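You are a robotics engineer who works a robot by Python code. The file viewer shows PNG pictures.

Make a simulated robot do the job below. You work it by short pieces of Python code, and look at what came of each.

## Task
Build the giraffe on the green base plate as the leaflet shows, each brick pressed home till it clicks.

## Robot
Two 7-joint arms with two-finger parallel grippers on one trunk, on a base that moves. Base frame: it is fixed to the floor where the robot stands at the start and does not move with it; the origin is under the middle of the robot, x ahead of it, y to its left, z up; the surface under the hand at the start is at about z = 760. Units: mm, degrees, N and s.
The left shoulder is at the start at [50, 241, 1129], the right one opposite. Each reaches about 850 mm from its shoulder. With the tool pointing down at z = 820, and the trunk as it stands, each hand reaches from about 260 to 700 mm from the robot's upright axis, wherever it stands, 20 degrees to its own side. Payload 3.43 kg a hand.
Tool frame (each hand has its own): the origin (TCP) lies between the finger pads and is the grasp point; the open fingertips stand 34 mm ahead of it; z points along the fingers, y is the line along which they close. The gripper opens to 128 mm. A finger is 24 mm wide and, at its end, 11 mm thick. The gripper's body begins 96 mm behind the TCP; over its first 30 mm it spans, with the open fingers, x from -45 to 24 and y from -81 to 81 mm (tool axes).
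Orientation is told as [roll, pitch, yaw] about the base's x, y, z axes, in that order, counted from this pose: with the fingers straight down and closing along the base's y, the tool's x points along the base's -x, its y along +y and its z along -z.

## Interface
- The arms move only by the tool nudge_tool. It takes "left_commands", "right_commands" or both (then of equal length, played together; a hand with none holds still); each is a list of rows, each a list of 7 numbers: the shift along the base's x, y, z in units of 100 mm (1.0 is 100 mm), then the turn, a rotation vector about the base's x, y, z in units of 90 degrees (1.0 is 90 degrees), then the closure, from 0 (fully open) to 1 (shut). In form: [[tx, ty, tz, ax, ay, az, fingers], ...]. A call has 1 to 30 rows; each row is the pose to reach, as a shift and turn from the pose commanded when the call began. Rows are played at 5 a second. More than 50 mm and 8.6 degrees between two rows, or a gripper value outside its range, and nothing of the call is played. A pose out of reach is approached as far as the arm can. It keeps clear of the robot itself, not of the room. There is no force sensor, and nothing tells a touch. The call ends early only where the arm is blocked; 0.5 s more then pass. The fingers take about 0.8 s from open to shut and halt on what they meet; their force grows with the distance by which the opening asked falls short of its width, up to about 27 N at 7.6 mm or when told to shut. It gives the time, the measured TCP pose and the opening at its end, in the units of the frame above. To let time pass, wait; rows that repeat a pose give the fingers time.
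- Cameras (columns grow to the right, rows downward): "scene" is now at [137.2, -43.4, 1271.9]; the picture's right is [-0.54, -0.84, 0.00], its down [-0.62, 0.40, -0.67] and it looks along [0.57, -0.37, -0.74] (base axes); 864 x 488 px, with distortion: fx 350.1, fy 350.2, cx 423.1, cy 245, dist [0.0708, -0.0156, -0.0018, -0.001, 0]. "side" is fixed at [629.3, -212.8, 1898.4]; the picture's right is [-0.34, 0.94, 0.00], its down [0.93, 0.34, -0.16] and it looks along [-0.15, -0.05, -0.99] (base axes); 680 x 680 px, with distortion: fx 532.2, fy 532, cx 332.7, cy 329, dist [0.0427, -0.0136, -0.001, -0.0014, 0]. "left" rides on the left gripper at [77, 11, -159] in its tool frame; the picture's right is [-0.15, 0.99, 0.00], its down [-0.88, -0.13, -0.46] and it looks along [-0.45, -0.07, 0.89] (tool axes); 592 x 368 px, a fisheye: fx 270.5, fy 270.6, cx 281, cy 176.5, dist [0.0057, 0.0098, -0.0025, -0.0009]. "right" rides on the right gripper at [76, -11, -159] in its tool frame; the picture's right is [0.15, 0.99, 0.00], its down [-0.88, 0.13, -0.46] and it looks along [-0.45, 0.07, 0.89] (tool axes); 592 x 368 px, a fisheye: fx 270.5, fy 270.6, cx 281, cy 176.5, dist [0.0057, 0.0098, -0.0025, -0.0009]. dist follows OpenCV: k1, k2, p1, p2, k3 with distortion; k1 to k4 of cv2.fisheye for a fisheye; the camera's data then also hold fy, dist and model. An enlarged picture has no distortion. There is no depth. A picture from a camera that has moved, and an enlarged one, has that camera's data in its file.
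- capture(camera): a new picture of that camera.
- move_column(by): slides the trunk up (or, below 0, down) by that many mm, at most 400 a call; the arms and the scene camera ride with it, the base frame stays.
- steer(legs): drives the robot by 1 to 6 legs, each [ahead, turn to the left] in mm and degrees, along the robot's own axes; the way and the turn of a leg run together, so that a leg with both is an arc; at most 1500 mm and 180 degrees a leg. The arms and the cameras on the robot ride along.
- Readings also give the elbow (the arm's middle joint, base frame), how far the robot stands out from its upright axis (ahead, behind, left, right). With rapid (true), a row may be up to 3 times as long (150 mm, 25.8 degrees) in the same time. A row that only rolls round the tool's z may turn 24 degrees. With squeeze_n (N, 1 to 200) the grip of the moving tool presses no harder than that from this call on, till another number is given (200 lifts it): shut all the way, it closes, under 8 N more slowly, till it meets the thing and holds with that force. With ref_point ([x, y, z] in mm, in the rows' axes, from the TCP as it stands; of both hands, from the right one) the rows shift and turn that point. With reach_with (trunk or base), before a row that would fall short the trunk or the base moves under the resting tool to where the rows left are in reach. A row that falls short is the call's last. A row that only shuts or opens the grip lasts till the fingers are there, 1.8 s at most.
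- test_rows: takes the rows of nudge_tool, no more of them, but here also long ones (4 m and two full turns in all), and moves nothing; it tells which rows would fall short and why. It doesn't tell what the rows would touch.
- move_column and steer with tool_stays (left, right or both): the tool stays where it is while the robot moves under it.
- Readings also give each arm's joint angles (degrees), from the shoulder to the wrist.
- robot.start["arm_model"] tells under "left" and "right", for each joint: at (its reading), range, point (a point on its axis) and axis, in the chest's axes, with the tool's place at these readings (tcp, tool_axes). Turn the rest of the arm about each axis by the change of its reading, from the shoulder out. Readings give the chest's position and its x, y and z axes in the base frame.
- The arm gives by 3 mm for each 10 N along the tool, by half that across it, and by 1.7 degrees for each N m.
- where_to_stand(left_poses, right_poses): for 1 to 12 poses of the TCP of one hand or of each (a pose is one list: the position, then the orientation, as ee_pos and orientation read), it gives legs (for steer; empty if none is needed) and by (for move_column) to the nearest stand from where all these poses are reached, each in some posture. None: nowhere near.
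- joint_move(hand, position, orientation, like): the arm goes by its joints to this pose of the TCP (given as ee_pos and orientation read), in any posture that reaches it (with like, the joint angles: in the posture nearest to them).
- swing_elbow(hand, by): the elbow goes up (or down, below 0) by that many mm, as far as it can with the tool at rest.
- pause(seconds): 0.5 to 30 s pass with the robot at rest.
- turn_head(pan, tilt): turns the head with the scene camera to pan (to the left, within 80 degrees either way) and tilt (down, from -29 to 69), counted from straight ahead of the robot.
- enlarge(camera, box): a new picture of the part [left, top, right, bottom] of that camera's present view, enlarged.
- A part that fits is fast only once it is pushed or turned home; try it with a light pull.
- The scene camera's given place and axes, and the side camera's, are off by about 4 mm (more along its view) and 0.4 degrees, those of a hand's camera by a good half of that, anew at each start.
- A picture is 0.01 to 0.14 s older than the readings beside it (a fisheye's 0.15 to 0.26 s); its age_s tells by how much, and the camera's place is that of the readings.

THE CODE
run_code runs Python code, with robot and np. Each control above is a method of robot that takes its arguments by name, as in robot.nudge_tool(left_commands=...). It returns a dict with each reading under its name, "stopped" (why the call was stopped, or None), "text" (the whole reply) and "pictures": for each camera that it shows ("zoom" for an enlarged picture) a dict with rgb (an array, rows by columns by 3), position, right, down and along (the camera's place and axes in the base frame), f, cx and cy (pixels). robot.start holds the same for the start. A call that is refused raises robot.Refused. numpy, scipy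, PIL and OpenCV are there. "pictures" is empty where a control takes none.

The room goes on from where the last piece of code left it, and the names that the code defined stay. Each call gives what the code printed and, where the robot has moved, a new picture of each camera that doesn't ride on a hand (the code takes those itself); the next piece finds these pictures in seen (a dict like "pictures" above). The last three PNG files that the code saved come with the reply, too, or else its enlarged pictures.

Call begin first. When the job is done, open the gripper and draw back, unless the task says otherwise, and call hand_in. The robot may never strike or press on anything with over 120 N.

Request:
begin()

```text
The code runs in /workdir/runs/start0.
time: 0.0
left_ee_pos: [608.0, 99.6, 1045.5]
left_orientation: [0.0, 0.1, 0.1]
left_grip_width: 127.8
left_joint angles: [94.2, -1.7, -48.2, 33.3, 55.4, -115.2, 28.7]
left_elbow: [358.8, 217.6, 1167.5]
right_ee_pos: [374.8, -345.2, 1045.4]
right_orientation: [0.0, 0.0, 0.1]
right_grip_width: 128.1
right_joint angles: [-14.7, 124.7, 25.4, 112.1, -56.3, 84.0, -147.4]
right_elbow: [112.8, -492.5, 1301.7]
trunk travel left (down, up): [-300.0, 101.0]
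robot x, y, heading: [-0.4, 1.7, -0.2]
stands out: [655.0, 280.0, 301.0, 566.0]
chest position: [-0.8, -0.1, 1128.7]
chest axes: [[1.0, 0.0, 0.0], [0.0, 1.0, 0.0], [0.0, 0.0, 1.0]]
head pan, tilt: [-32.9, 47.6]
at 0 s; pictures: scene, side
```

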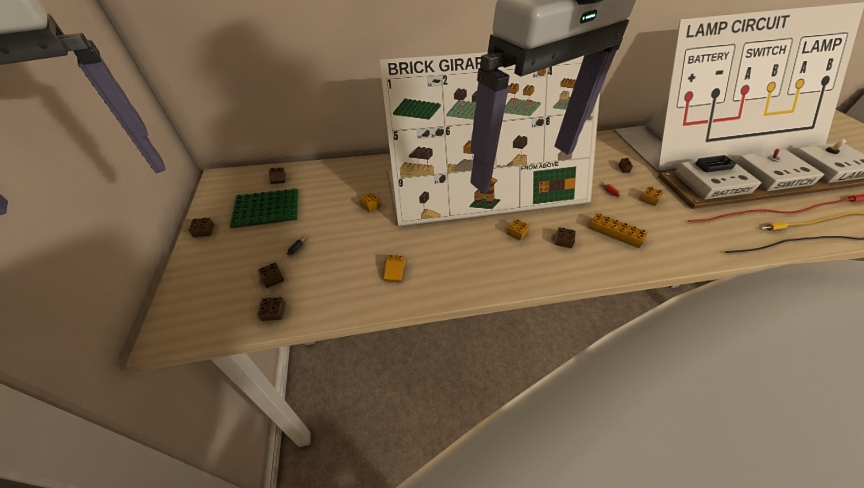

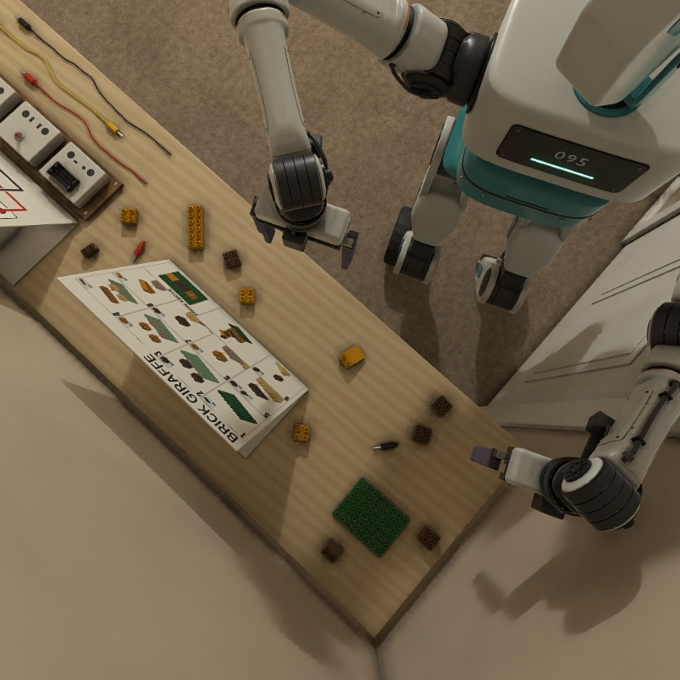

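```python
import json
from PIL import Image
s=robot.start
for k,v in s.items():
    if k not in('pictures','text'): print(k, v)
for k,v in s['pictures'].items(): print(k,{a:b for a,b in v.items() if a!='rgb'})
r=robot.enlarge(camera='scene',box=[370,40,620,240])
r=robot.enlarge(camera='side',box=[40,240,320,470])
```

```text
stopped None
time 0.0
left_ee_pos [608.0, 99.6, 1045.5]
left_orientation [0.0, 0.1, 0.1]
left_grip_width 127.8
left_joint angles [94.2, -1.7, -48.2, 33.3, 55.4, -115.2, 28.7]
left_elbow [358.8, 217.6, 1167.5]
right_ee_pos [374.8, -345.2, 1045.4]
right_orientation [0.0, 0.0, 0.1]
right_grip_width 128.1
right_joint angles [-14.7, 124.7, 25.4, 112.1, -56.3, 84.0, -147.4]
right_elbow [112.8, -492.5, 1301.7]
trunk travel left (down, up) [-300.0, 101.0]
robot x, y, heading [-0.4, 1.7, -0.2]
stands out [655.0, 280.0, 301.0, 566.0]
chest position [-0.8, -0.1, 1128.7]
chest axes [[1.0, 0.0, 0.0], [0.0, 1.0, 0.0], [0.0, 0.0, 1.0]]
head pan, tilt [-32.9, 47.6]
arm_model {'left': {'at': [94.18, -1.72, -48.21, 33.26, 55.42, -115.17, 28.7], 'range': [[-66.0, 170.0], [-23.0, 147.0], [-147.0, 147.0], [2.0, 144.0], [-164.0, 164.0], [-115.0, 115.0], [-172.0, 172.0]], 'point': [[50.0, 176.8, 0.0], [50.0, 241.2, 0.0], [142.7, 238.4, 6.8], [357.6, 217.0, 35.8], [446.0, 187.5, 66.3], [608.2, 99.0, 152.9], [608.1, 99.0, 97.9]], 'axis': [[0.0, -1.0, 0.0], [-0.0728, 0.0, 0.9973], [-0.9969, 0.03, -0.0728], [0.0344, -0.6661, -0.7451], [-0.7948, 0.4338, -0.4245], [-0.4793, -0.8776, 0.0007], [0.0011, 0.0002, 1.0]], 'slides': [False, False, False, False, False, False, False], 'tcp': [607.9, 98.9, -83.1], 'tool_axes': [[-1.0, -0.0011, 0.0011], [-0.0011, 1.0, -0.0002], [-0.0011, -0.0002, -1.0]]}, 'right': {'at': [-14.73, 124.72, 25.39, 112.13, -56.28, 83.99, -147.36], 'range': [[-66.0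, 170.0], [-23.0, 147.0], [-147.0, 147.0], [2.0, 144.0], [-164.0, 164.0], [-115.0, 115.0], [-172.0, 172.0]], 'point': [[50.0, -176.7, 0.0], [50.0, -241.1, 0.0], [63.5, -317.6, 51.2], [114.2, -491.1, 173.0], [204.5, -453.0, 174.0], [375.5, -343.7, 152.7], [375.5, -343.7, 97.7]], 'axis': [[0.0, -1.0, 0.0], [-0.9671, 0.0, 0.2543], [0.1448, -0.8219, 0.5509], [-0.2259, 0.5146, 0.8272], [0.8378, 0.5359, -0.1046], [-0.5388, 0.8424, -0.0001], [0.0002, -0.0001, -1.0]], 'slides': [False, False, False, False, False, False, False], 'tcp': [375.5, -343.7, -83.3], 'tool_axes': [[-1.0, 0.0007, -0.0002], [0.0007, 1.0, -0.0001], [0.0002, -0.0001, -1.0]]}}
scene {'position': array([ 137.2,  -43.4, 1271.9]), 'right': array([-0.5425, -0.84  ,  0.    ]), 'down': array([-0.6203,  0.4006, -0.6744]), 'along': array([ 0.5665, -0.3659, -0.7384]), 'f': 350.1, 'cx': 423.1, 'cy': 245.0, 'fy': 350.2, 'dist': array([ 0.0708, -0.0156, -0.0018, -0.001 ,  0.    ]), 'model': 'radial', 'age_s': 0.092}
right {'position': array([ 298.5, -355.2, 1204.1]), 'right': array([-0.1462,  0.9892, -0.0011]), 'down': array([0.881 , 0.1308, 0.4545]), 'along': array([ 0.4498,  0.0655, -0.8908]), 'f': 270.5, 'cx': 281.0, 'cy': 176.5, 'fy': 270.6, 'dist': array([ 0.0057,  0.0098, -0.0025, -0.0009]), 'model': 'fisheye', 'age_s': 0.201}
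left {'position': array([ 531.3,  111.9, 1205.3]), 'right': array([ 1.432e-01,  9.897e-01, -5.000e-04]), 'down': array([ 0.8817, -0.1273,  0.4544]), 'along': array([ 0.4497, -0.0655, -0.8908]), 'f': 270.5, 'cx': 281.0, 'cy': 176.5, 'fy': 270.6, 'dist': array([ 0.0057,  0.0098, -0.0025, -0.0009]), 'model': 'fisheye', 'age_s': 0.228}
side {'position': array([ 629.3, -212.8, 1898.4]), 'right': array([-0.3409,  0.9401,  0.    ]), 'down': array([ 0.9279,  0.3365, -0.1608]), 'along': array([-0.1512, -0.0548, -0.987 ]), 'f': 532.2, 'cx': 332.7, 'cy': 329.0, 'fy': 532.0, 'dist': array([ 0.0427, -0.0136, -0.001 , -0.0014,  0.    ]), 'model': 'radial', 'age_s': 0.098}
at 0 s; pictures: 002_zoom.png, 003_zoom.png
```

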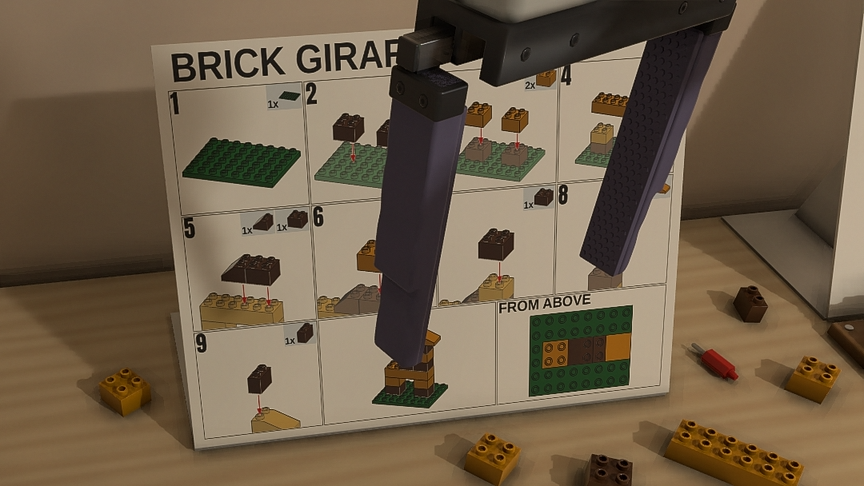

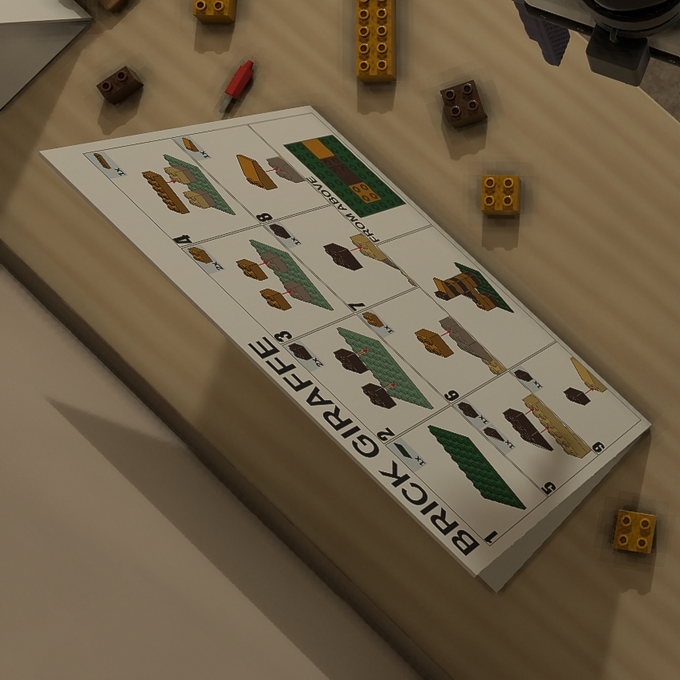

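```python
import cv2
from scipy.spatial.transform import Rotation as Rot
np.set_printoptions(precision=2,suppress=True,linewidth=160)
def Kmat(p): return np.array([[p['f'],0,p['cx']],[0,p.get('fy',p['f']),p['cy']],[0,0,1.]])
def Rcam(p): return np.array([p['right'],p['down'],p['along']],float).T
def rays(p,uv):
    uv=np.array(uv,float).reshape(-1,1,2); K=Kmat(p)
    m=p.get('model'); d=p.get('dist')
    if m=='fisheye' and d is not None: n=cv2.fisheye.undistortPoints(uv,K,np.array(d,float))
    elif d is not None and np.any(d): n=cv2.undistortPoints(uv,K,np.array(d,float))
    else: n=(uv-[K[0,2],K[1,2]])/[K[0,0],K[1,1]]
    n=n.reshape(-1,2); v=np.c_[n,np.ones(len(n))]@Rcam(p).T
    return v/np.linalg.norm(v,axis=1)[:,None]
def onz(p,uv,z):
    v=rays(p,uv); o=np.array(p['position'],float)
    return o+v*((z-o[2])/v[:,2])[:,None]
def proj(p,P):
    P=np.array(P,float).reshape(-1,3); c=(P-np.array(p['position']))@Rcam(p); K=Kmat(p)
    m=p.get('model'); d=p.get('dist')
    if m=='fisheye' and d is not None: uv,_=cv2.fisheye.projectPoints(c.reshape(-1,1,3),np.zeros(3),np.zeros(3),K,np.array(d,float))
    else: uv,_=cv2.projectPoints(c.reshape(-1,1,3),np.zeros(3),np.zeros(3),K,np.array(d,float) if d is not None else np.zeros(5))
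    return uv.reshape(-1,2)
def tri(obs):
    A=np.zeros((3,3));b=np.zeros(3);L=[]
    for p,uv in obs:
        v=rays(p,[uv])[0];o=np.array(p['position'],float);M=np.eye(3)-np.outer(v,v);A+=M;b+=M@o;L.append((M,o))
    X=np.linalg.solve(A,b)
    return X,[np.linalg.norm(M@(X-o)) for M,o in L]
sc=s['pictures']['scene'];sd=s['pictures']['side']
items={'plate':((265,207),(370,517)),'b1':((277,174),(331,550)),'b2':((201,226),(428,537)),'b3':((271,273),(422,434)),'b4':((271,307),(441,405)),'slope':((394,267),(351,356)),'y1':((370,201),(301,433)),'y2':((517,228),(247,296)),'b5':((565,236),(232,259)),'y26':((618,229),(195,227)),'y3':((651,194),(129,216)),'b12':((625,163),(90,251)),'plugk':((296,245),(386,446)),'plugr':((611,189),(139,249)),'leafL':((398,225),(307,391)),'leafR':((591,203),(169,261)),'leafTL':((381,59),(239,451))}
for k,(a,b) in items.items(): print(k,*tri([(sc,a),(sd,b)]))
print(onz(sc,[(127,368),(203,169),(700,275)],760))
print(onz(sd,[(378,641),(520,450),(0,5),(10,285)],760))
Image.fromarray(s['pictures']['left']['rgb']).save('l.png');Image.fromarray(s['pictures']['right']['rgb']).save('r.png')
```

```text
plate [793.3  -71.38 770.94] [np.float64(1.6133490309144993), np.float64(1.6133490309145866)]
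b1 [ 876.35 -125.76  782.65] [np.float64(0.7940298209710979), np.float64(0.79402982097109)]
b2 [787.68  47.51 781.86] [np.float64(1.128309642395277), np.float64(1.128309642395245)]
b3 [601.38 -27.47 781.7 ] [np.float64(0.028307376790962225), np.float64(0.028307376790930802)]
b4 [532.    -8.01 781.74] [np.float64(1.0454960748075337), np.float64(1.0454960748075581)]
slope [ 499.52 -217.04  776.96] [np.float64(1.972254104913382), np.float64(1.9722541049133446)]
y1 [ 684.66 -261.83  778.68] [np.float64(0.4290380964169976), np.float64(0.4290380964168912)]
y2 [ 453.43 -472.09  776.73] [np.float64(1.1716681254421544), np.float64(1.1716681254420755)]
b5 [ 387.25 -533.36  776.52] [np.float64(0.311178592715399), np.float64(0.31117859271538084)]
y26 [ 346.57 -637.21  772.9 ] [np.float64(0.2045980861083287), np.float64(0.20459808610826927)]
y3 [ 374.76 -778.78  777.62] [np.float64(0.9262575844326376), np.float64(0.9262575844326291)]
b12 [ 475.76 -825.44  780.21] [np.float64(0.6685181466105453), np.float64(0.6685181466107691)]
plugk [649.79 -87.39 774.37] [np.float64(1.0008112862453316), np.float64(1.0008112862452974)]
plugr [ 435.13 -732.    772.05] [np.float64(0.7041130294583499), np.float64(0.7041130294583686)]
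leafL [ 599.48 -280.97  766.75] [np.float64(0.4470532661369305), np.float64(0.4470532661370508)]
leafR [ 434.09 -666.61  762.98] [np.float64(2.1212618129080636), np.float64(2.121261812907988)]
leafTL [ 730.46 -336.33 1030.6 ] [np.float64(2.8054226894581635), np.float64(2.8054226894581356)]
[[ 558.95  194.09  760.  ]
 [1019.37   10.53  760.  ]
 [ 201.26 -671.21  760.  ]]
[[ 1006.75    18.96   760.  ]
 [  561.94   177.21   760.  ]
 [   -1.06 -1266.96   760.  ]
 [  602.34  -964.28   760.  ]]
at 0 s; pictures: l.png, r.png
```

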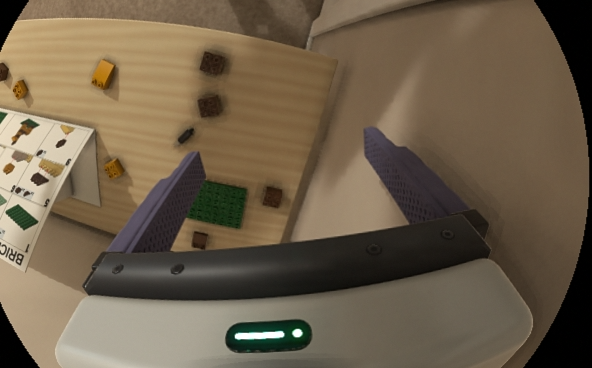

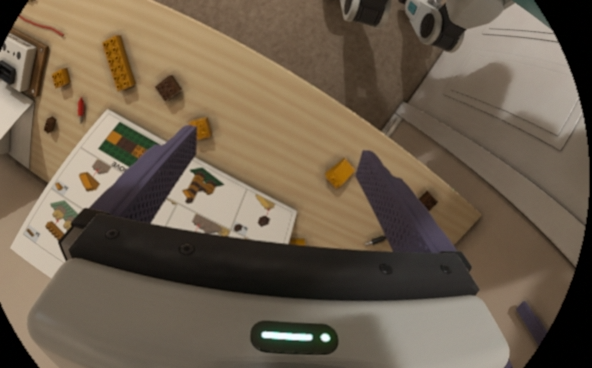

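```python
rows=[[-0.25*i,-0.35*i,0,0,0,0,0] for i in range(1,6)]
print(robot.test_rows(right_commands=rows)['text'])
r=robot.nudge_tool(right_commands=rows)
print(r['text'])
r=robot.enlarge(camera='scene',box=[375,45,615,235])
```

```text
every row is in reach
time: 2.5
left_ee_pos: [608.0, 100.0, 1045.9]
left_orientation: [0.0, 0.0, 0.1]
left_grip_width: 127.8
left_joint angles: [94.1, -1.6, -48.2, 33.5, 55.4, -115.2, 28.8]
left_elbow: [358.8, 217.6, 1167.5]
right_ee_pos: [249.9, -517.7, 1045.9]
right_orientation: [0.1, -0.1, 0.1]
right_grip_width: 128.1
right_joint angles: [67.8, 110.4, -44.8, 112.0, -73.0, 109.0, -172.5]
right_elbow: [-34.3, -537.0, 1178.7]
right joints allow a turn about the tool's z of: [360.0, 0.0]
trunk travel left (down, up): [-300.0, 101.0]
robot x, y, heading: [-0.4, 1.7, -0.2]
stands out: [655.0, 280.0, 301.0, 600.0]
chest position: [0.6, 0.5, 1130.2]
chest axes: [[1.0, 0.0001, 0.0], [-0.0001, 1.0, -0.0002], [0.0, 0.0002, 1.0]]
head pan, tilt: [-32.9, 47.6]
at 2 s; pictures: scene, side, 006_zoom.png
```

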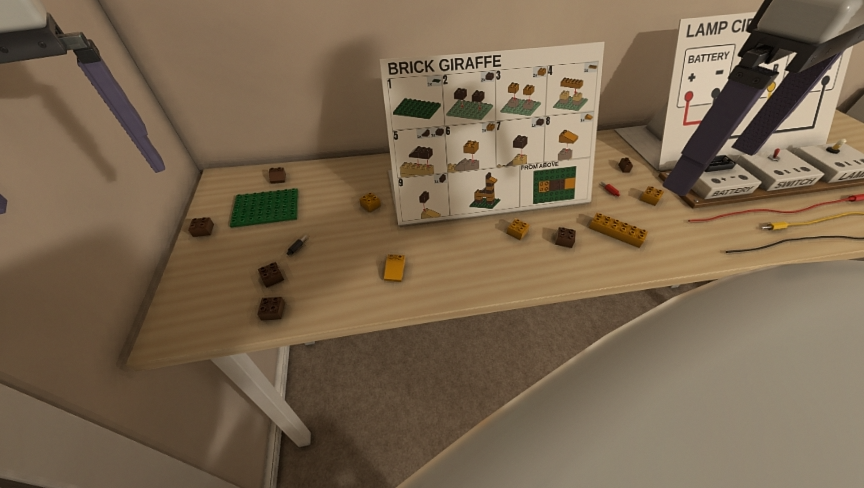

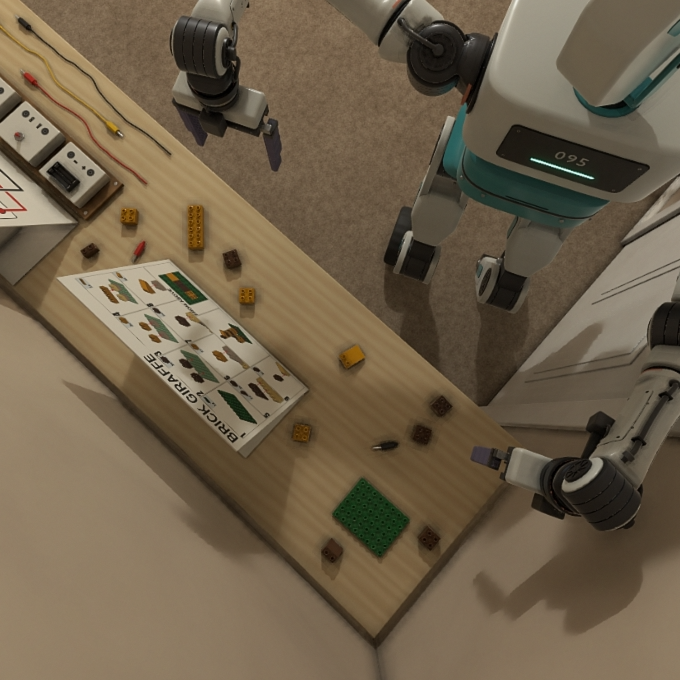

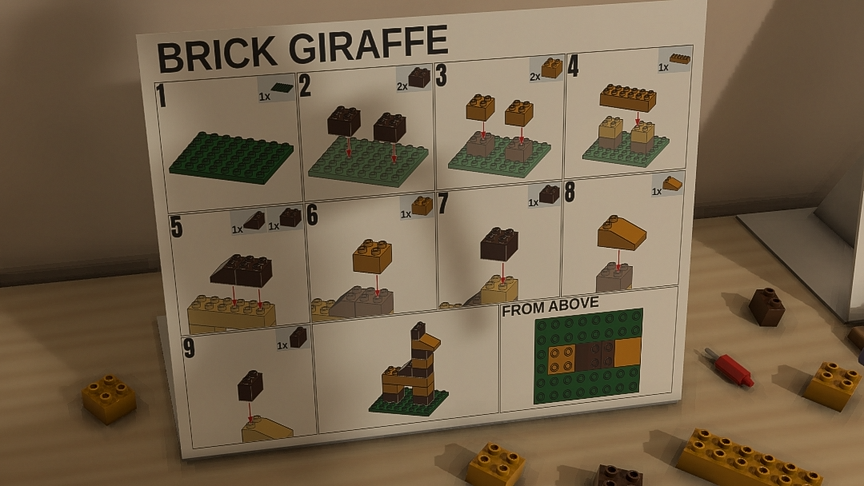

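```python
def zoom(cam,box,name=None,gain=1.0):
    r=robot.enlarge(camera=cam,box=[int(b) for b in box]); p=r['pictures']['zoom']
    if name: Image.fromarray(np.clip(p['rgb'].astype(float)*gain,0,255).astype(np.uint8)).save(name)
    return p
zoom('scene',[385,68,500,133],'a.png',1.4);zoom('scene',[490,58,605,123],'b.png',1.4);zoom('scene',[388,115,503,180],'c.png',1.4)
```

```text
at 2 s; pictures: a.png, b.png, c.png
```

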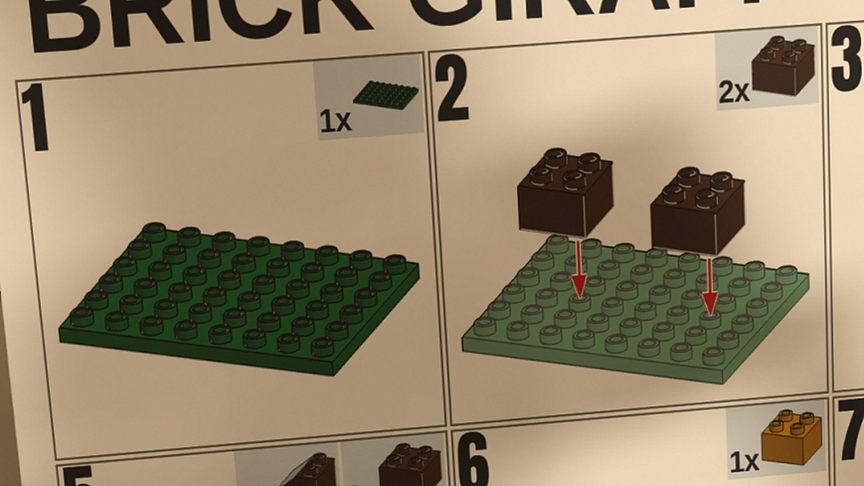

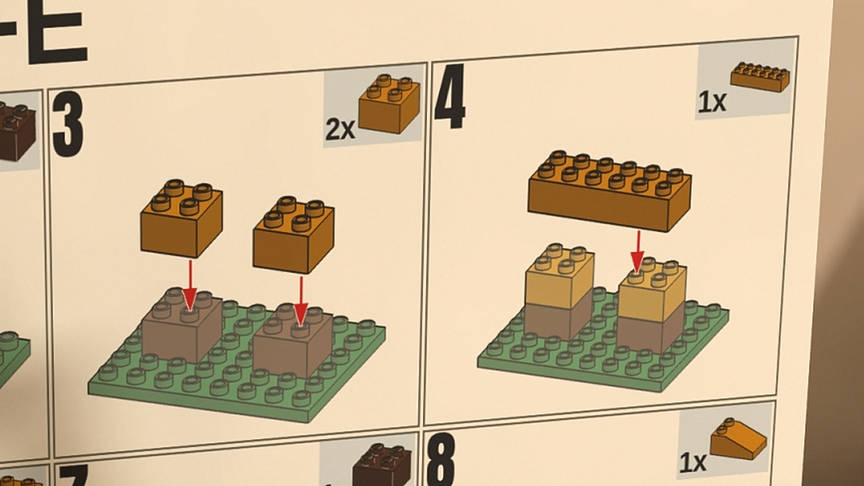

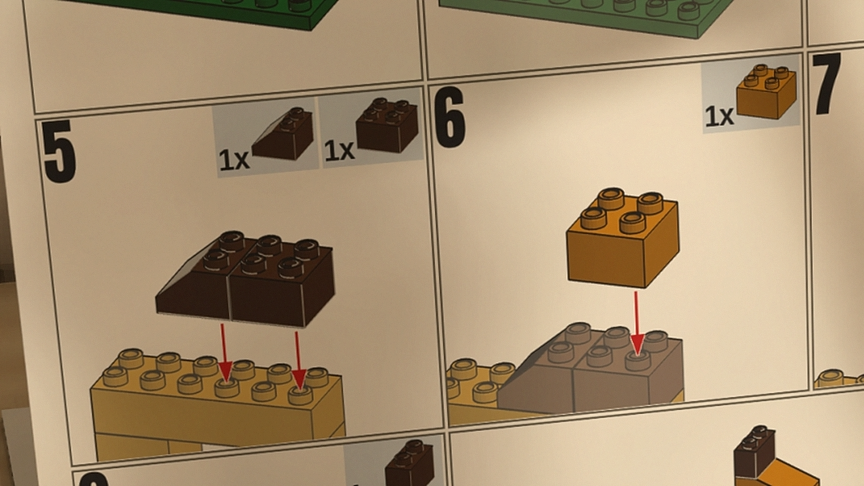

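```python
zoom('scene',[490,108,605,173],'a.png',1.4);zoom('scene',[390,162,505,227],'b.png',1.4);zoom('scene',[465,153,595,218],'c.png',1.4)
```

```text
at 2 s; pictures: a.png, b.png, c.png
```

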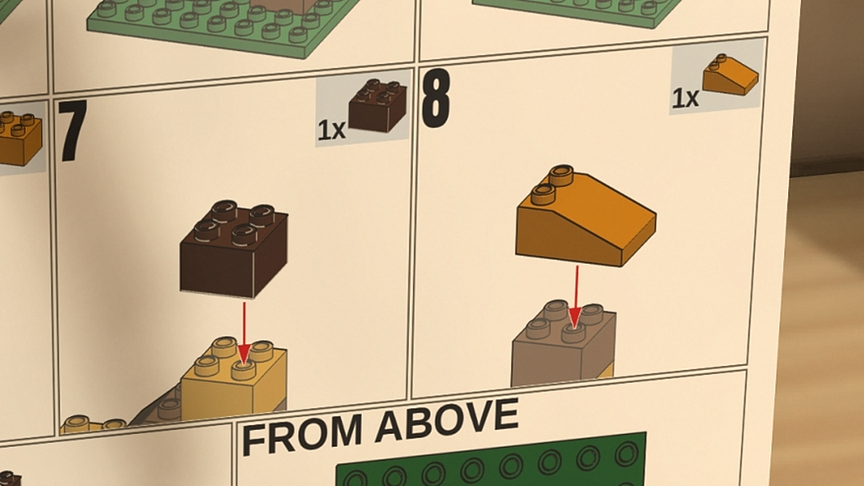

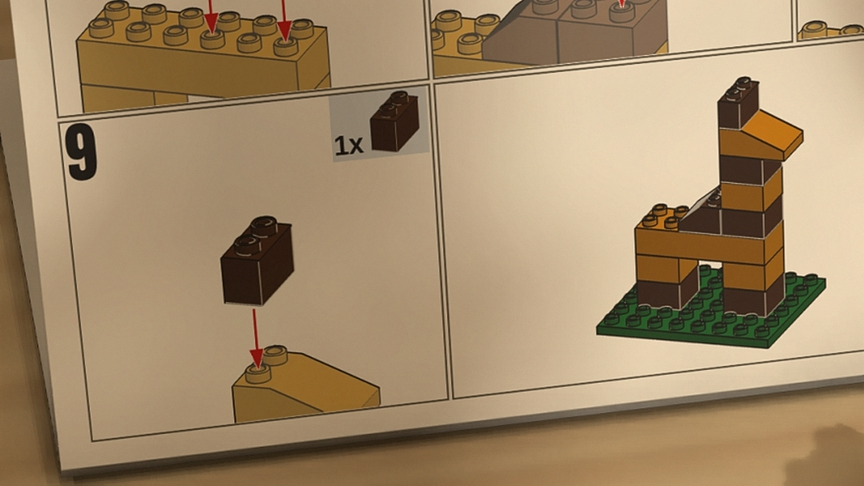

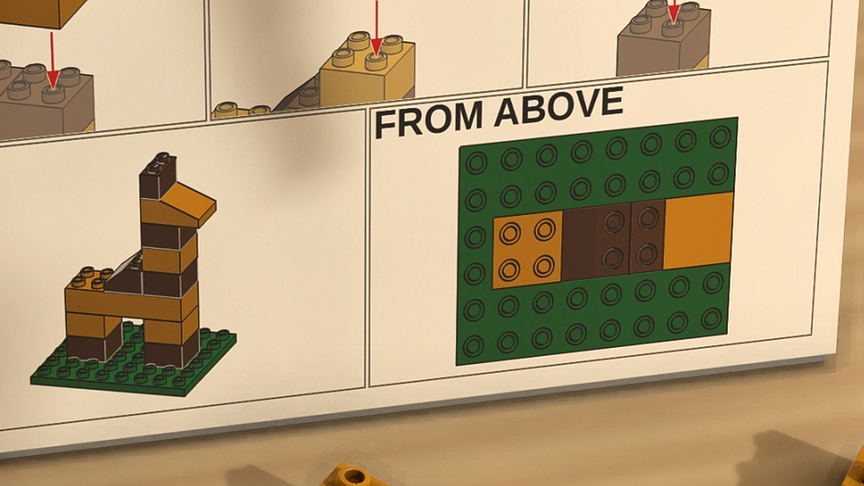

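```python
zoom('scene',[175,155,325,245],'a.png',1.6);zoom('side',[310,465,450,575],'b.png',1.8);zoom('scene',[240,230,420,330],'c.png',1.6)
```

```text
at 2 s; pictures: a.png, b.png, c.png
```

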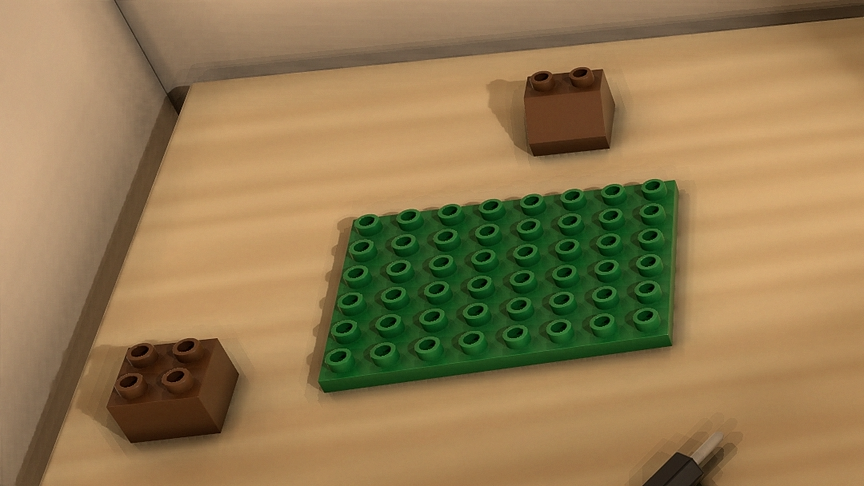

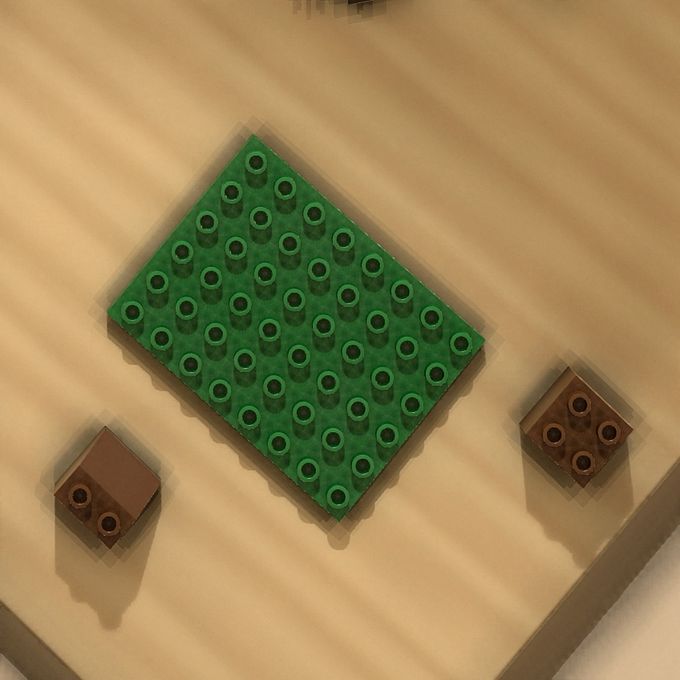

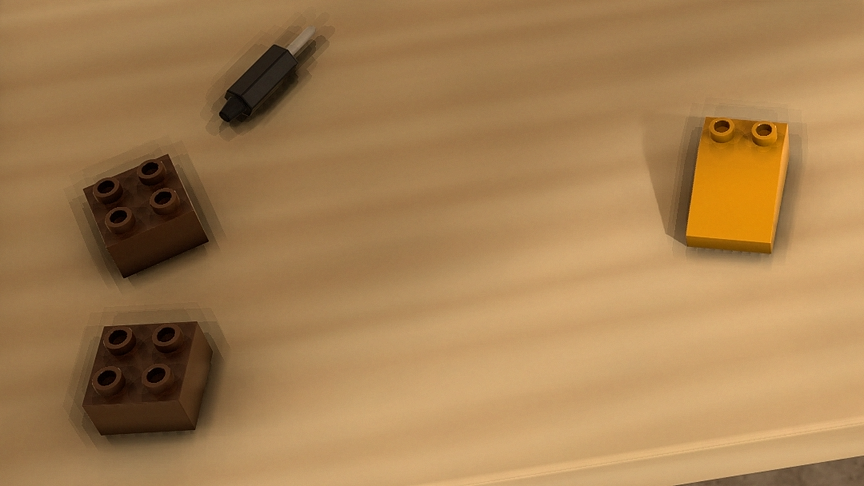

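```python
zoom('scene',[490,150,680,260],'a.png',1.5);zoom('side',[70,170,270,320],'b.png',1.6);zoom('side',[380,150,680,480],'c.png',1.5)
```

```text
at 2 s; pictures: a.png, b.png, c.png
```

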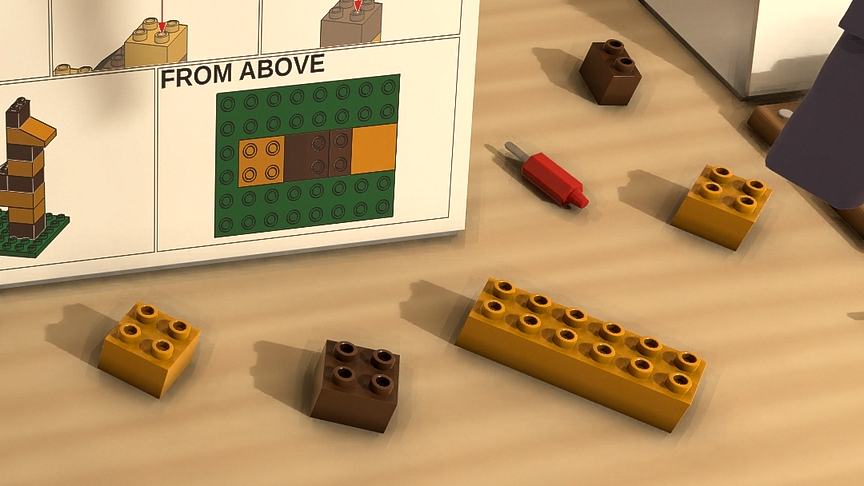

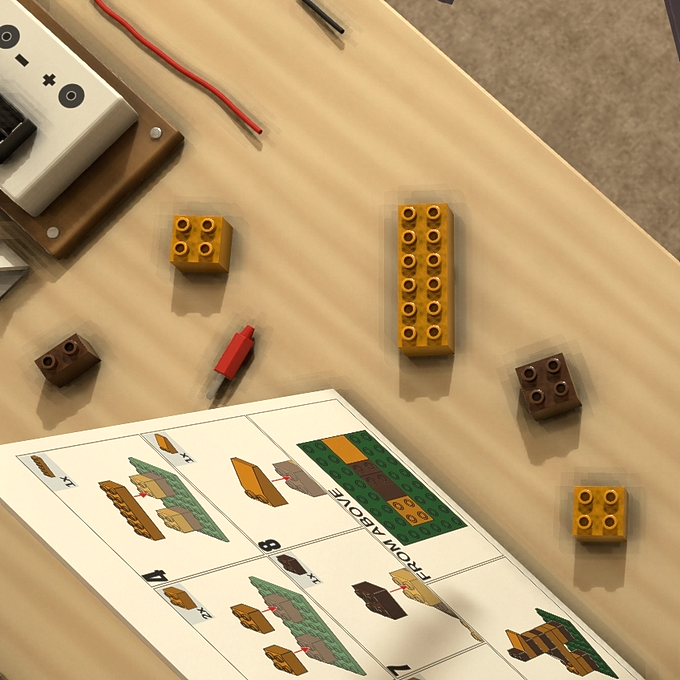

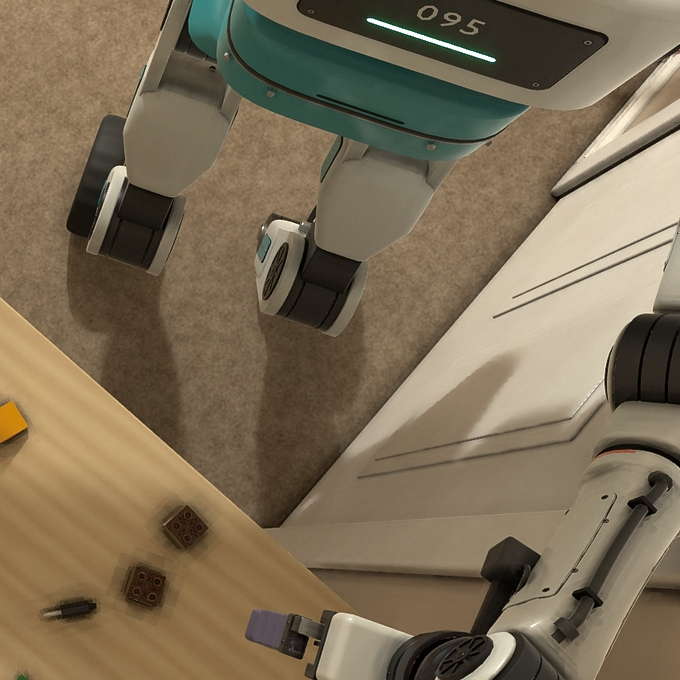

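```python
ims=[]
looks={}
for i,(pan,tilt) in enumerate([(-78,45),(-10,69),(55,35)]):
    r=robot.turn_head(pan=pan,tilt=tilt)
    p=robot.capture(camera='scene')['pictures']['scene']; looks[i]=p
    Image.fromarray(p['rgb']).save('abc'[i]+'.png')
print('wall floor',onz(sd,[(490,405),(622,243)],0))
```

```text
wall floor [[ 404.75  295.18    0.  ]
 [-324.01  572.      0.  ]]
at 8 s; pictures: scene, side, a.png, b.png, c.png
```

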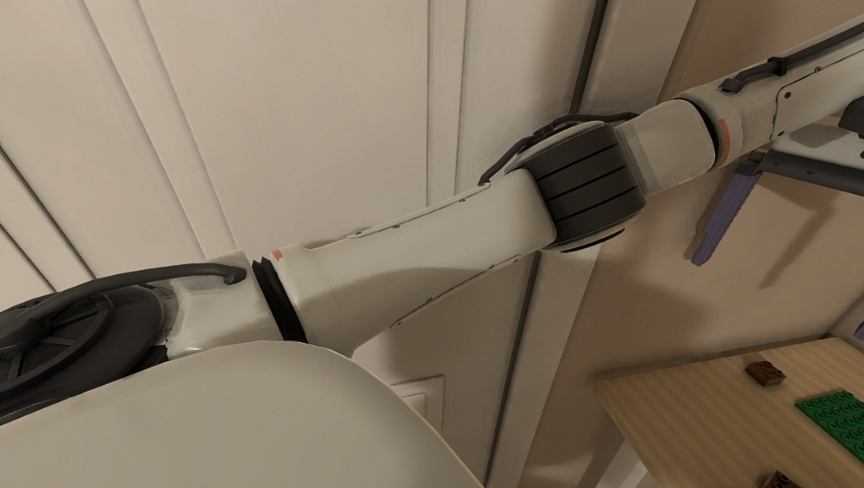

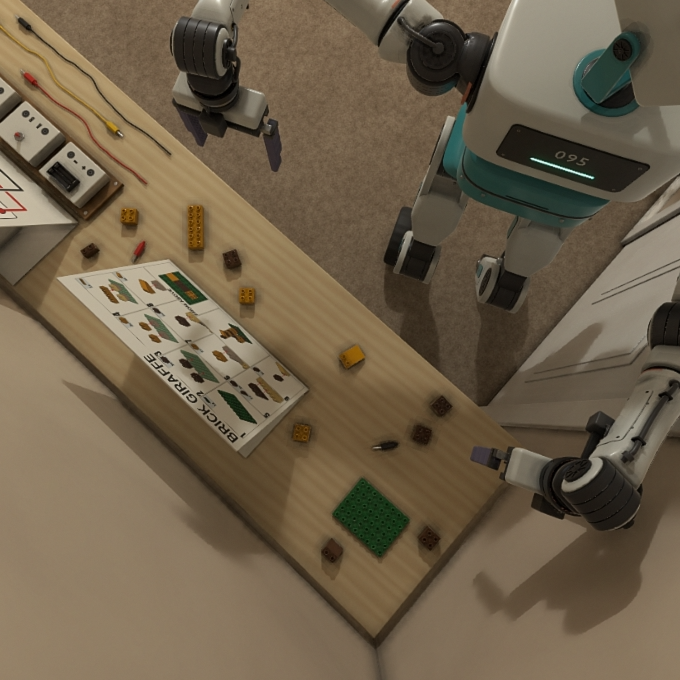

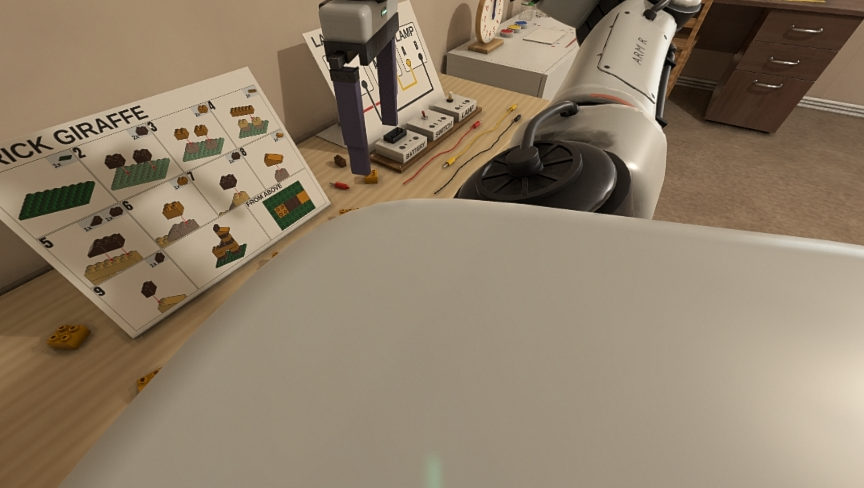

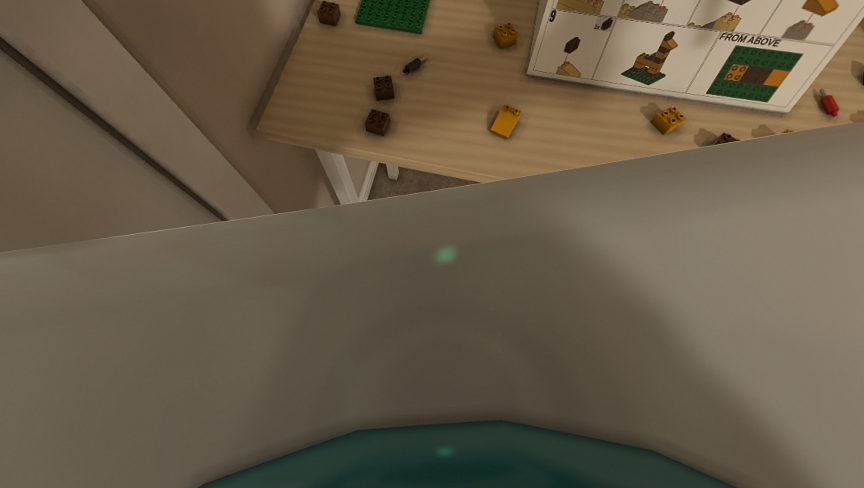

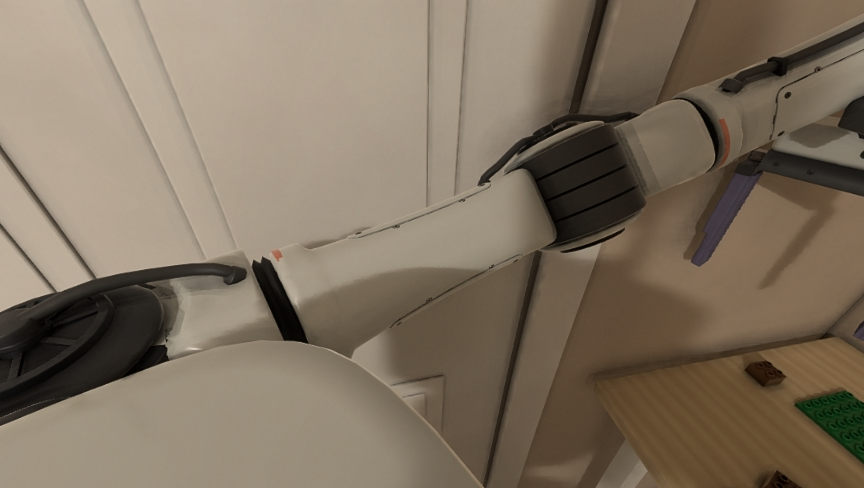

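```python
def ony(p,uv,y):
    v=rays(p,uv); o=np.array(p['position'],float)
    return o+v*((y-o[1])/v[:,1])[:,None]
print(ony(sd,[(572,160),(560,190),(530,218),(590,120)],0))
print(onz(sd,[(410,280),(500,310),(385,240)],150), onz(sd,[(410,280),(500,310)],400))
A=np.radians(-20.8); U=np.array([np.cos(A),np.sin(A),0]); V=np.array([-np.sin(A),np.cos(A),0]); Z=np.array([0,0,1.])
def uv_(P): P=np.array(P,float); return np.stack([P@U,P@V,P[...,2]],-1)
def W(u,v,z): return u*U+v*V+z*Z
print('edge',uv_(onz(sd,[(0,5),(300,256),(520,450),(378,641),(10,285)],760)))
for k,(a,b) in items.items(): print(k,uv_(tri([(sc,a),(sd,b)])[0]))
pz=zoom('side',[310,465,450,575])
c=onz(pz,[(256,162),(461,343),(338,497),(132,312)],772)
print(c,uv_(c)); print([np.linalg.norm(c[i]-c[(i+1)%4]) for i in range(4)], np.degrees(np.arctan2(*(c[2]-c[1]+c[3]-c[0])[[1,0]])))
r=robot.turn_head(pan=0,tilt=45)
```

```text
[[ 139.32    0.   1126.28]
 [ 184.71    0.   1113.73]
 [ 179.69    0.    984.16]
 [  86.18    0.   1152.41]]
[[ 114.92 -121.63  150.  ]
 [ 110.82  193.32  150.  ]
 [  10.89 -246.86  150.  ]] [[ 188.47 -134.67  400.  ]
 [ 184.96  135.25  400.  ]]
edge [[  448.92 -1184.76   760.  ]
 [  446.38  -258.16   760.  ]
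 [  462.38   365.21   760.  ]
 [  934.4    375.23   760.  ]
 [  905.51  -687.54   760.  ]]
plate [766.94 214.97 770.94]
b1 [863.9  193.63 782.65]
b2 [719.48 324.12 781.86]
b3 [571.94 187.87 781.7 ]
b4 [500.17 181.43 781.74]
slope [544.04 -25.51 776.96]
y1 [733.01  -1.64 778.68]
y2 [ 591.52 -280.3   776.73]
b5 [ 551.41 -361.09  776.52]
y26 [ 550.26 -472.61  772.9 ]
y3 [ 626.88 -594.94  777.62]
b12 [ 737.87 -602.69  780.21]
plugk [638.47 149.05 774.37]
plugr [ 666.71 -529.78  772.05]
leafL [660.18 -49.78 766.75]
leafR [ 642.52 -469.02  762.98]
leafTL [ 802.28  -55.02 1030.6 ]
[[ 735.3  -109.07  772.  ]
 [ 774.95   -4.68  772.  ]
 [ 849.82  -32.87  772.  ]
 [ 809.98 -137.54  772.  ]] [[726.11 159.15 772.  ]
 [726.11 270.82 772.  ]
 [806.11 271.05 772.  ]
 [806.03 159.06 772.  ]]
[np.float64(111.66203949960529), np.float64(79.9957119072356), np.float64(111.99387056823737), np.float64(79.91584052004335)] -20.751478806377655
at 9 s; pictures: scene, side, 027_zoom.png
```

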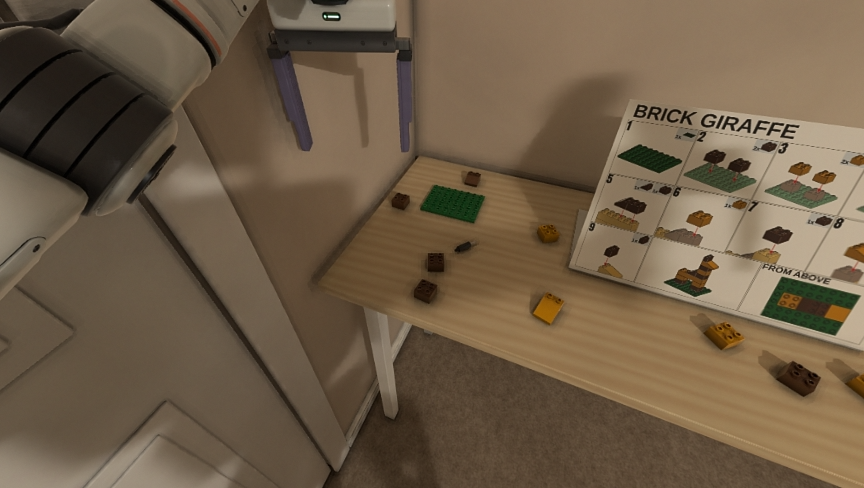

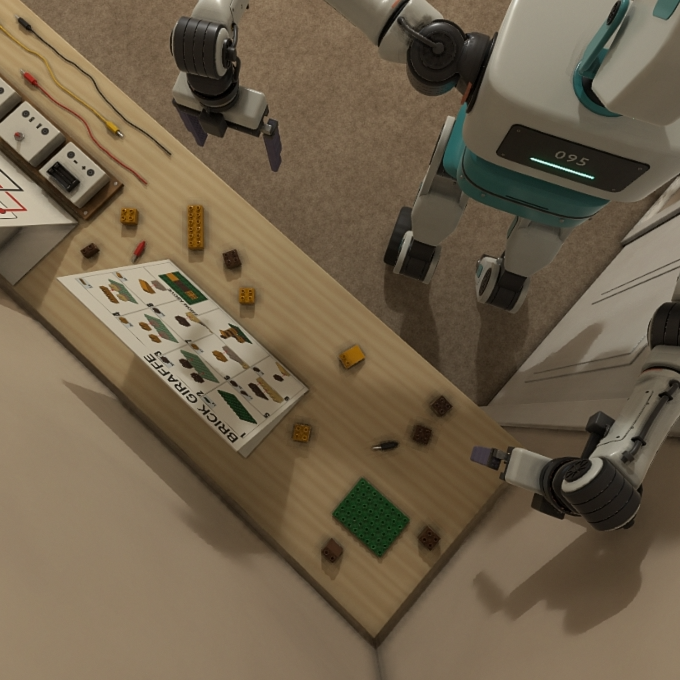

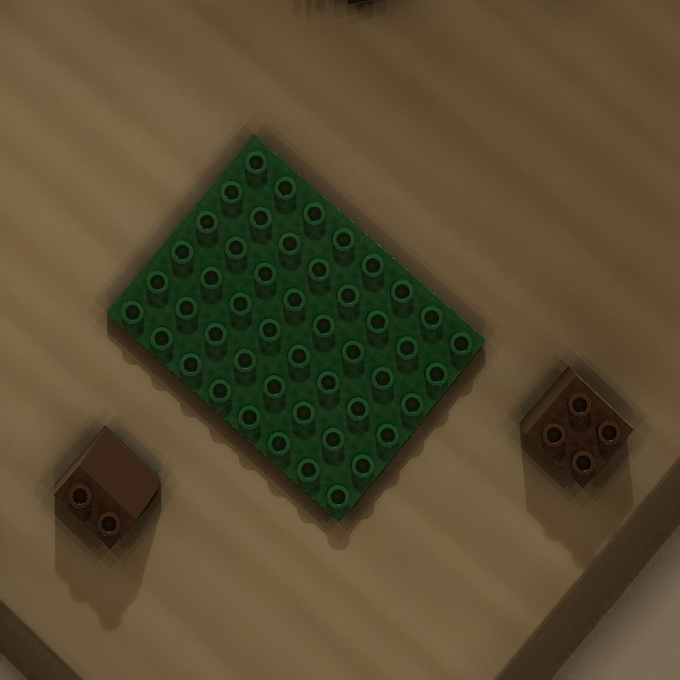

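```python
from scipy.optimize import least_squares
AM=s['arm_model']
R0=np.diag([-1.,1,-1])
def Rof(o): return Rot.from_euler('xyz',o,degrees=True).as_matrix()@R0
def oof(R): return Rot.from_matrix(R@R0.T).as_euler('xyz',degrees=True)
def fk(h,q):
    m=AM[h]; R=np.eye(3); t=np.zeros(3); pts=[]
    for i in range(7):
        p=np.array(m['point'][i]); a=np.array(m['axis'][i]); a=a/np.linalg.norm(a)
        pts.append(R@p+t)
        Ri=Rot.from_rotvec(a*np.radians(q[i]-m['at'][i])).as_matrix()
        t=t+R@(p-Ri@p); R=R@Ri
    return R@np.array(m['tcp'])+t, R@np.array(m['tool_axes']).T, np.array(pts)
def iks(h,P,R,n=25,seed=0):
    rg=np.array(AM[h]['range']); rng=np.random.default_rng(seed); out=[]
    for k in range(n):
        q0=rg[:,0]+(rg[:,1]-rg[:,0])*rng.uniform(.1,.9,7)
        def f(q):
            p,Rr,_=fk(h,q); return np.r_[p-P,200*Rot.from_matrix(Rr@R.T).as_rotvec()]
        so=least_squares(f,q0,bounds=(rg[:,0],rg[:,1]),max_nfev=60)
        if so.cost<0.5: out.append((so.x,fk(h,so.x)[2][3],np.min(np.minimum(so.x-rg[:,0],rg[:,1]-so.x))))
    return out
print(fk('right',r['right_joint angles'])[:2], r['right_ee_pos'])
# poses in table frame, stand at (215,-150)
for nm,h,P,o in [('plate lo','left',(766,183,808),(0,0,90)),('plate hi','left',(766,191,1000),(0,0,90)),('b2','left',(719,324,800),(0,0,90)),('b4','left',(500,181,800),(0,0,0)),('b1','left',(864,194,800),(0,-12,0))]:
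    Pc=np.array(P,float)-[215,-150,1129]
    so=iks(h,Pc,Rof(o),12); print(nm)
    for q,e,mg in sorted(so,key=lambda a:-a[2])[:5]: print('  ',q.round(),(e+[215,-150,1129]).round(),round(mg))
```

```text
(array([ 249.67, -518.48,  -83.43]), array([[-1.,  0., -0.],
       [ 0.,  1.,  0.],
       [ 0.,  0., -1.]])) [249.9, -518.0, 1045.6]
plate lo
   [ 79.  46. -88.  72. -95.  82. -63.] [ 492.  299. 1087.] 33
   [ 78.  46. -87.  72.  84. -83. 117.] [ 491.  299. 1084.] 32
   [ 78.  46. -87.  72. -96.  83. -63.] [ 491.  299. 1084.] 32
   [  70.   45.  -73.   72. -104.   89.  -64.] [ 487.  296. 1056.] 26
   [  58.   39.  -49.   72. -119.   99.  -68.] [ 482.  276. 1006.] 16
plate hi
   [ 126.   38. -135.   70.  -56.   82.  -71.] [ 478.  270. 1267.] 12
   [ 124.  -15.  131.   70. -132.  -77.   53.] [ 522.   23. 1289.] 8
   [ 89.  44. -67.  70. -98. 111. -65.] [ 502.  292. 1133.] 4
   [  88.  -20.   64.   70.  101.  112. -137.] [ 562.   -0. 1125.] 3
   [ 130.   -9.  145.   70. -147.  -71.   60.] [ 510.   55. 1316.] 2
b2
   [  61.   60.  -62.   71. -104.   88.  -81.] [ 420.  350. 1053.] 27
   [  56.   58.  -54.   71. -108.   90.  -82.] [ 419.  346. 1040.] 25
   [  54.   57.  -51.   71. -110.   92.  -83.] [ 419.  344. 1034.] 23
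   [  48.   54.  -38.   71. -117.   96.  -85.] [ 419.  334. 1011.] 19
   [  43.   48.  -25.   71. -127.  102.  -88.] [423. 316. 984.] 13
b4
   [  79.   85. -100.  135.   73.  -76.   52.] [ 309.  398. 1116.] 9
   [ 26.  84. -45. 135.  72. -81.  51.] [ 299.  398. 1091.] 9
   [  3.  78. -20. 135.  69. -87.  49.] [ 288.  393. 1059.] 9
   [ 122.  -20.  146.  135.  -82.  -39. -103.] [ 524.   -5. 1271.] 1
b1
   [ 70.  34. -66.  51.  66. -77.  14.] [ 519.  248. 1044.] 38
   [ 64.  30. -49.  51.  54. -83.  11.] [ 517.  235. 1018.] 32
   [ 60.  27. -36.  51.  43. -87.   7.] [ 517.  219. 1000.] 28
   [ 55.  15.  -7.  51.  16. -93.  -4.] [521. 168. 971.] 22
   [  93.  -11.  122.   51. -105.  -59.  -38.] [ 573.   49. 1135.] 12
at 9 s; pictures: none, as the robot has not moved
```

```python
ST={}
def upd(r):
    ST.update({k:v for k,v in r.items() if k not in('pictures','text')}); return r
def cur(h): return np.array(ST[h+'_ee_pos'],float),Rof(ST[h+'_orientation'])
def show(h=None):
    for a in ([h] if h else ['left','right']):
        o=np.array(ST[a+'_orientation']); 
        print(a,'uvz',uv_(ST[a+'_ee_pos']),'ori',o,'tyaw %.1f'%(o[2]+20.8),'grip',ST[a+'_grip_width'],'q',np.round(ST[a+'_joint angles']),'elb',uv_(ST[a+'_elbow']).round())
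    print('t',ST['time'],'stopped',ST['stopped'])
def base():
    x,y,hd=ST['robot x, y, heading']; print('base uv',uv_([x,y,0])[:2],'head',hd+20.8,'out',ST['stands out'],'chest',ST['chest position'])
r=upd(robot.steer(legs=[[0,-40]])); base()
r=upd(robot.turn_head(pan=-80,tilt=22))
```

```text
base uv [-0.22  2.27] head -19.099999999999998 out [655.0, 280.0, 301.0, 599.0] chest [0.8, 0.4, 1130.2]
at 13 s; pictures: scene, side
```

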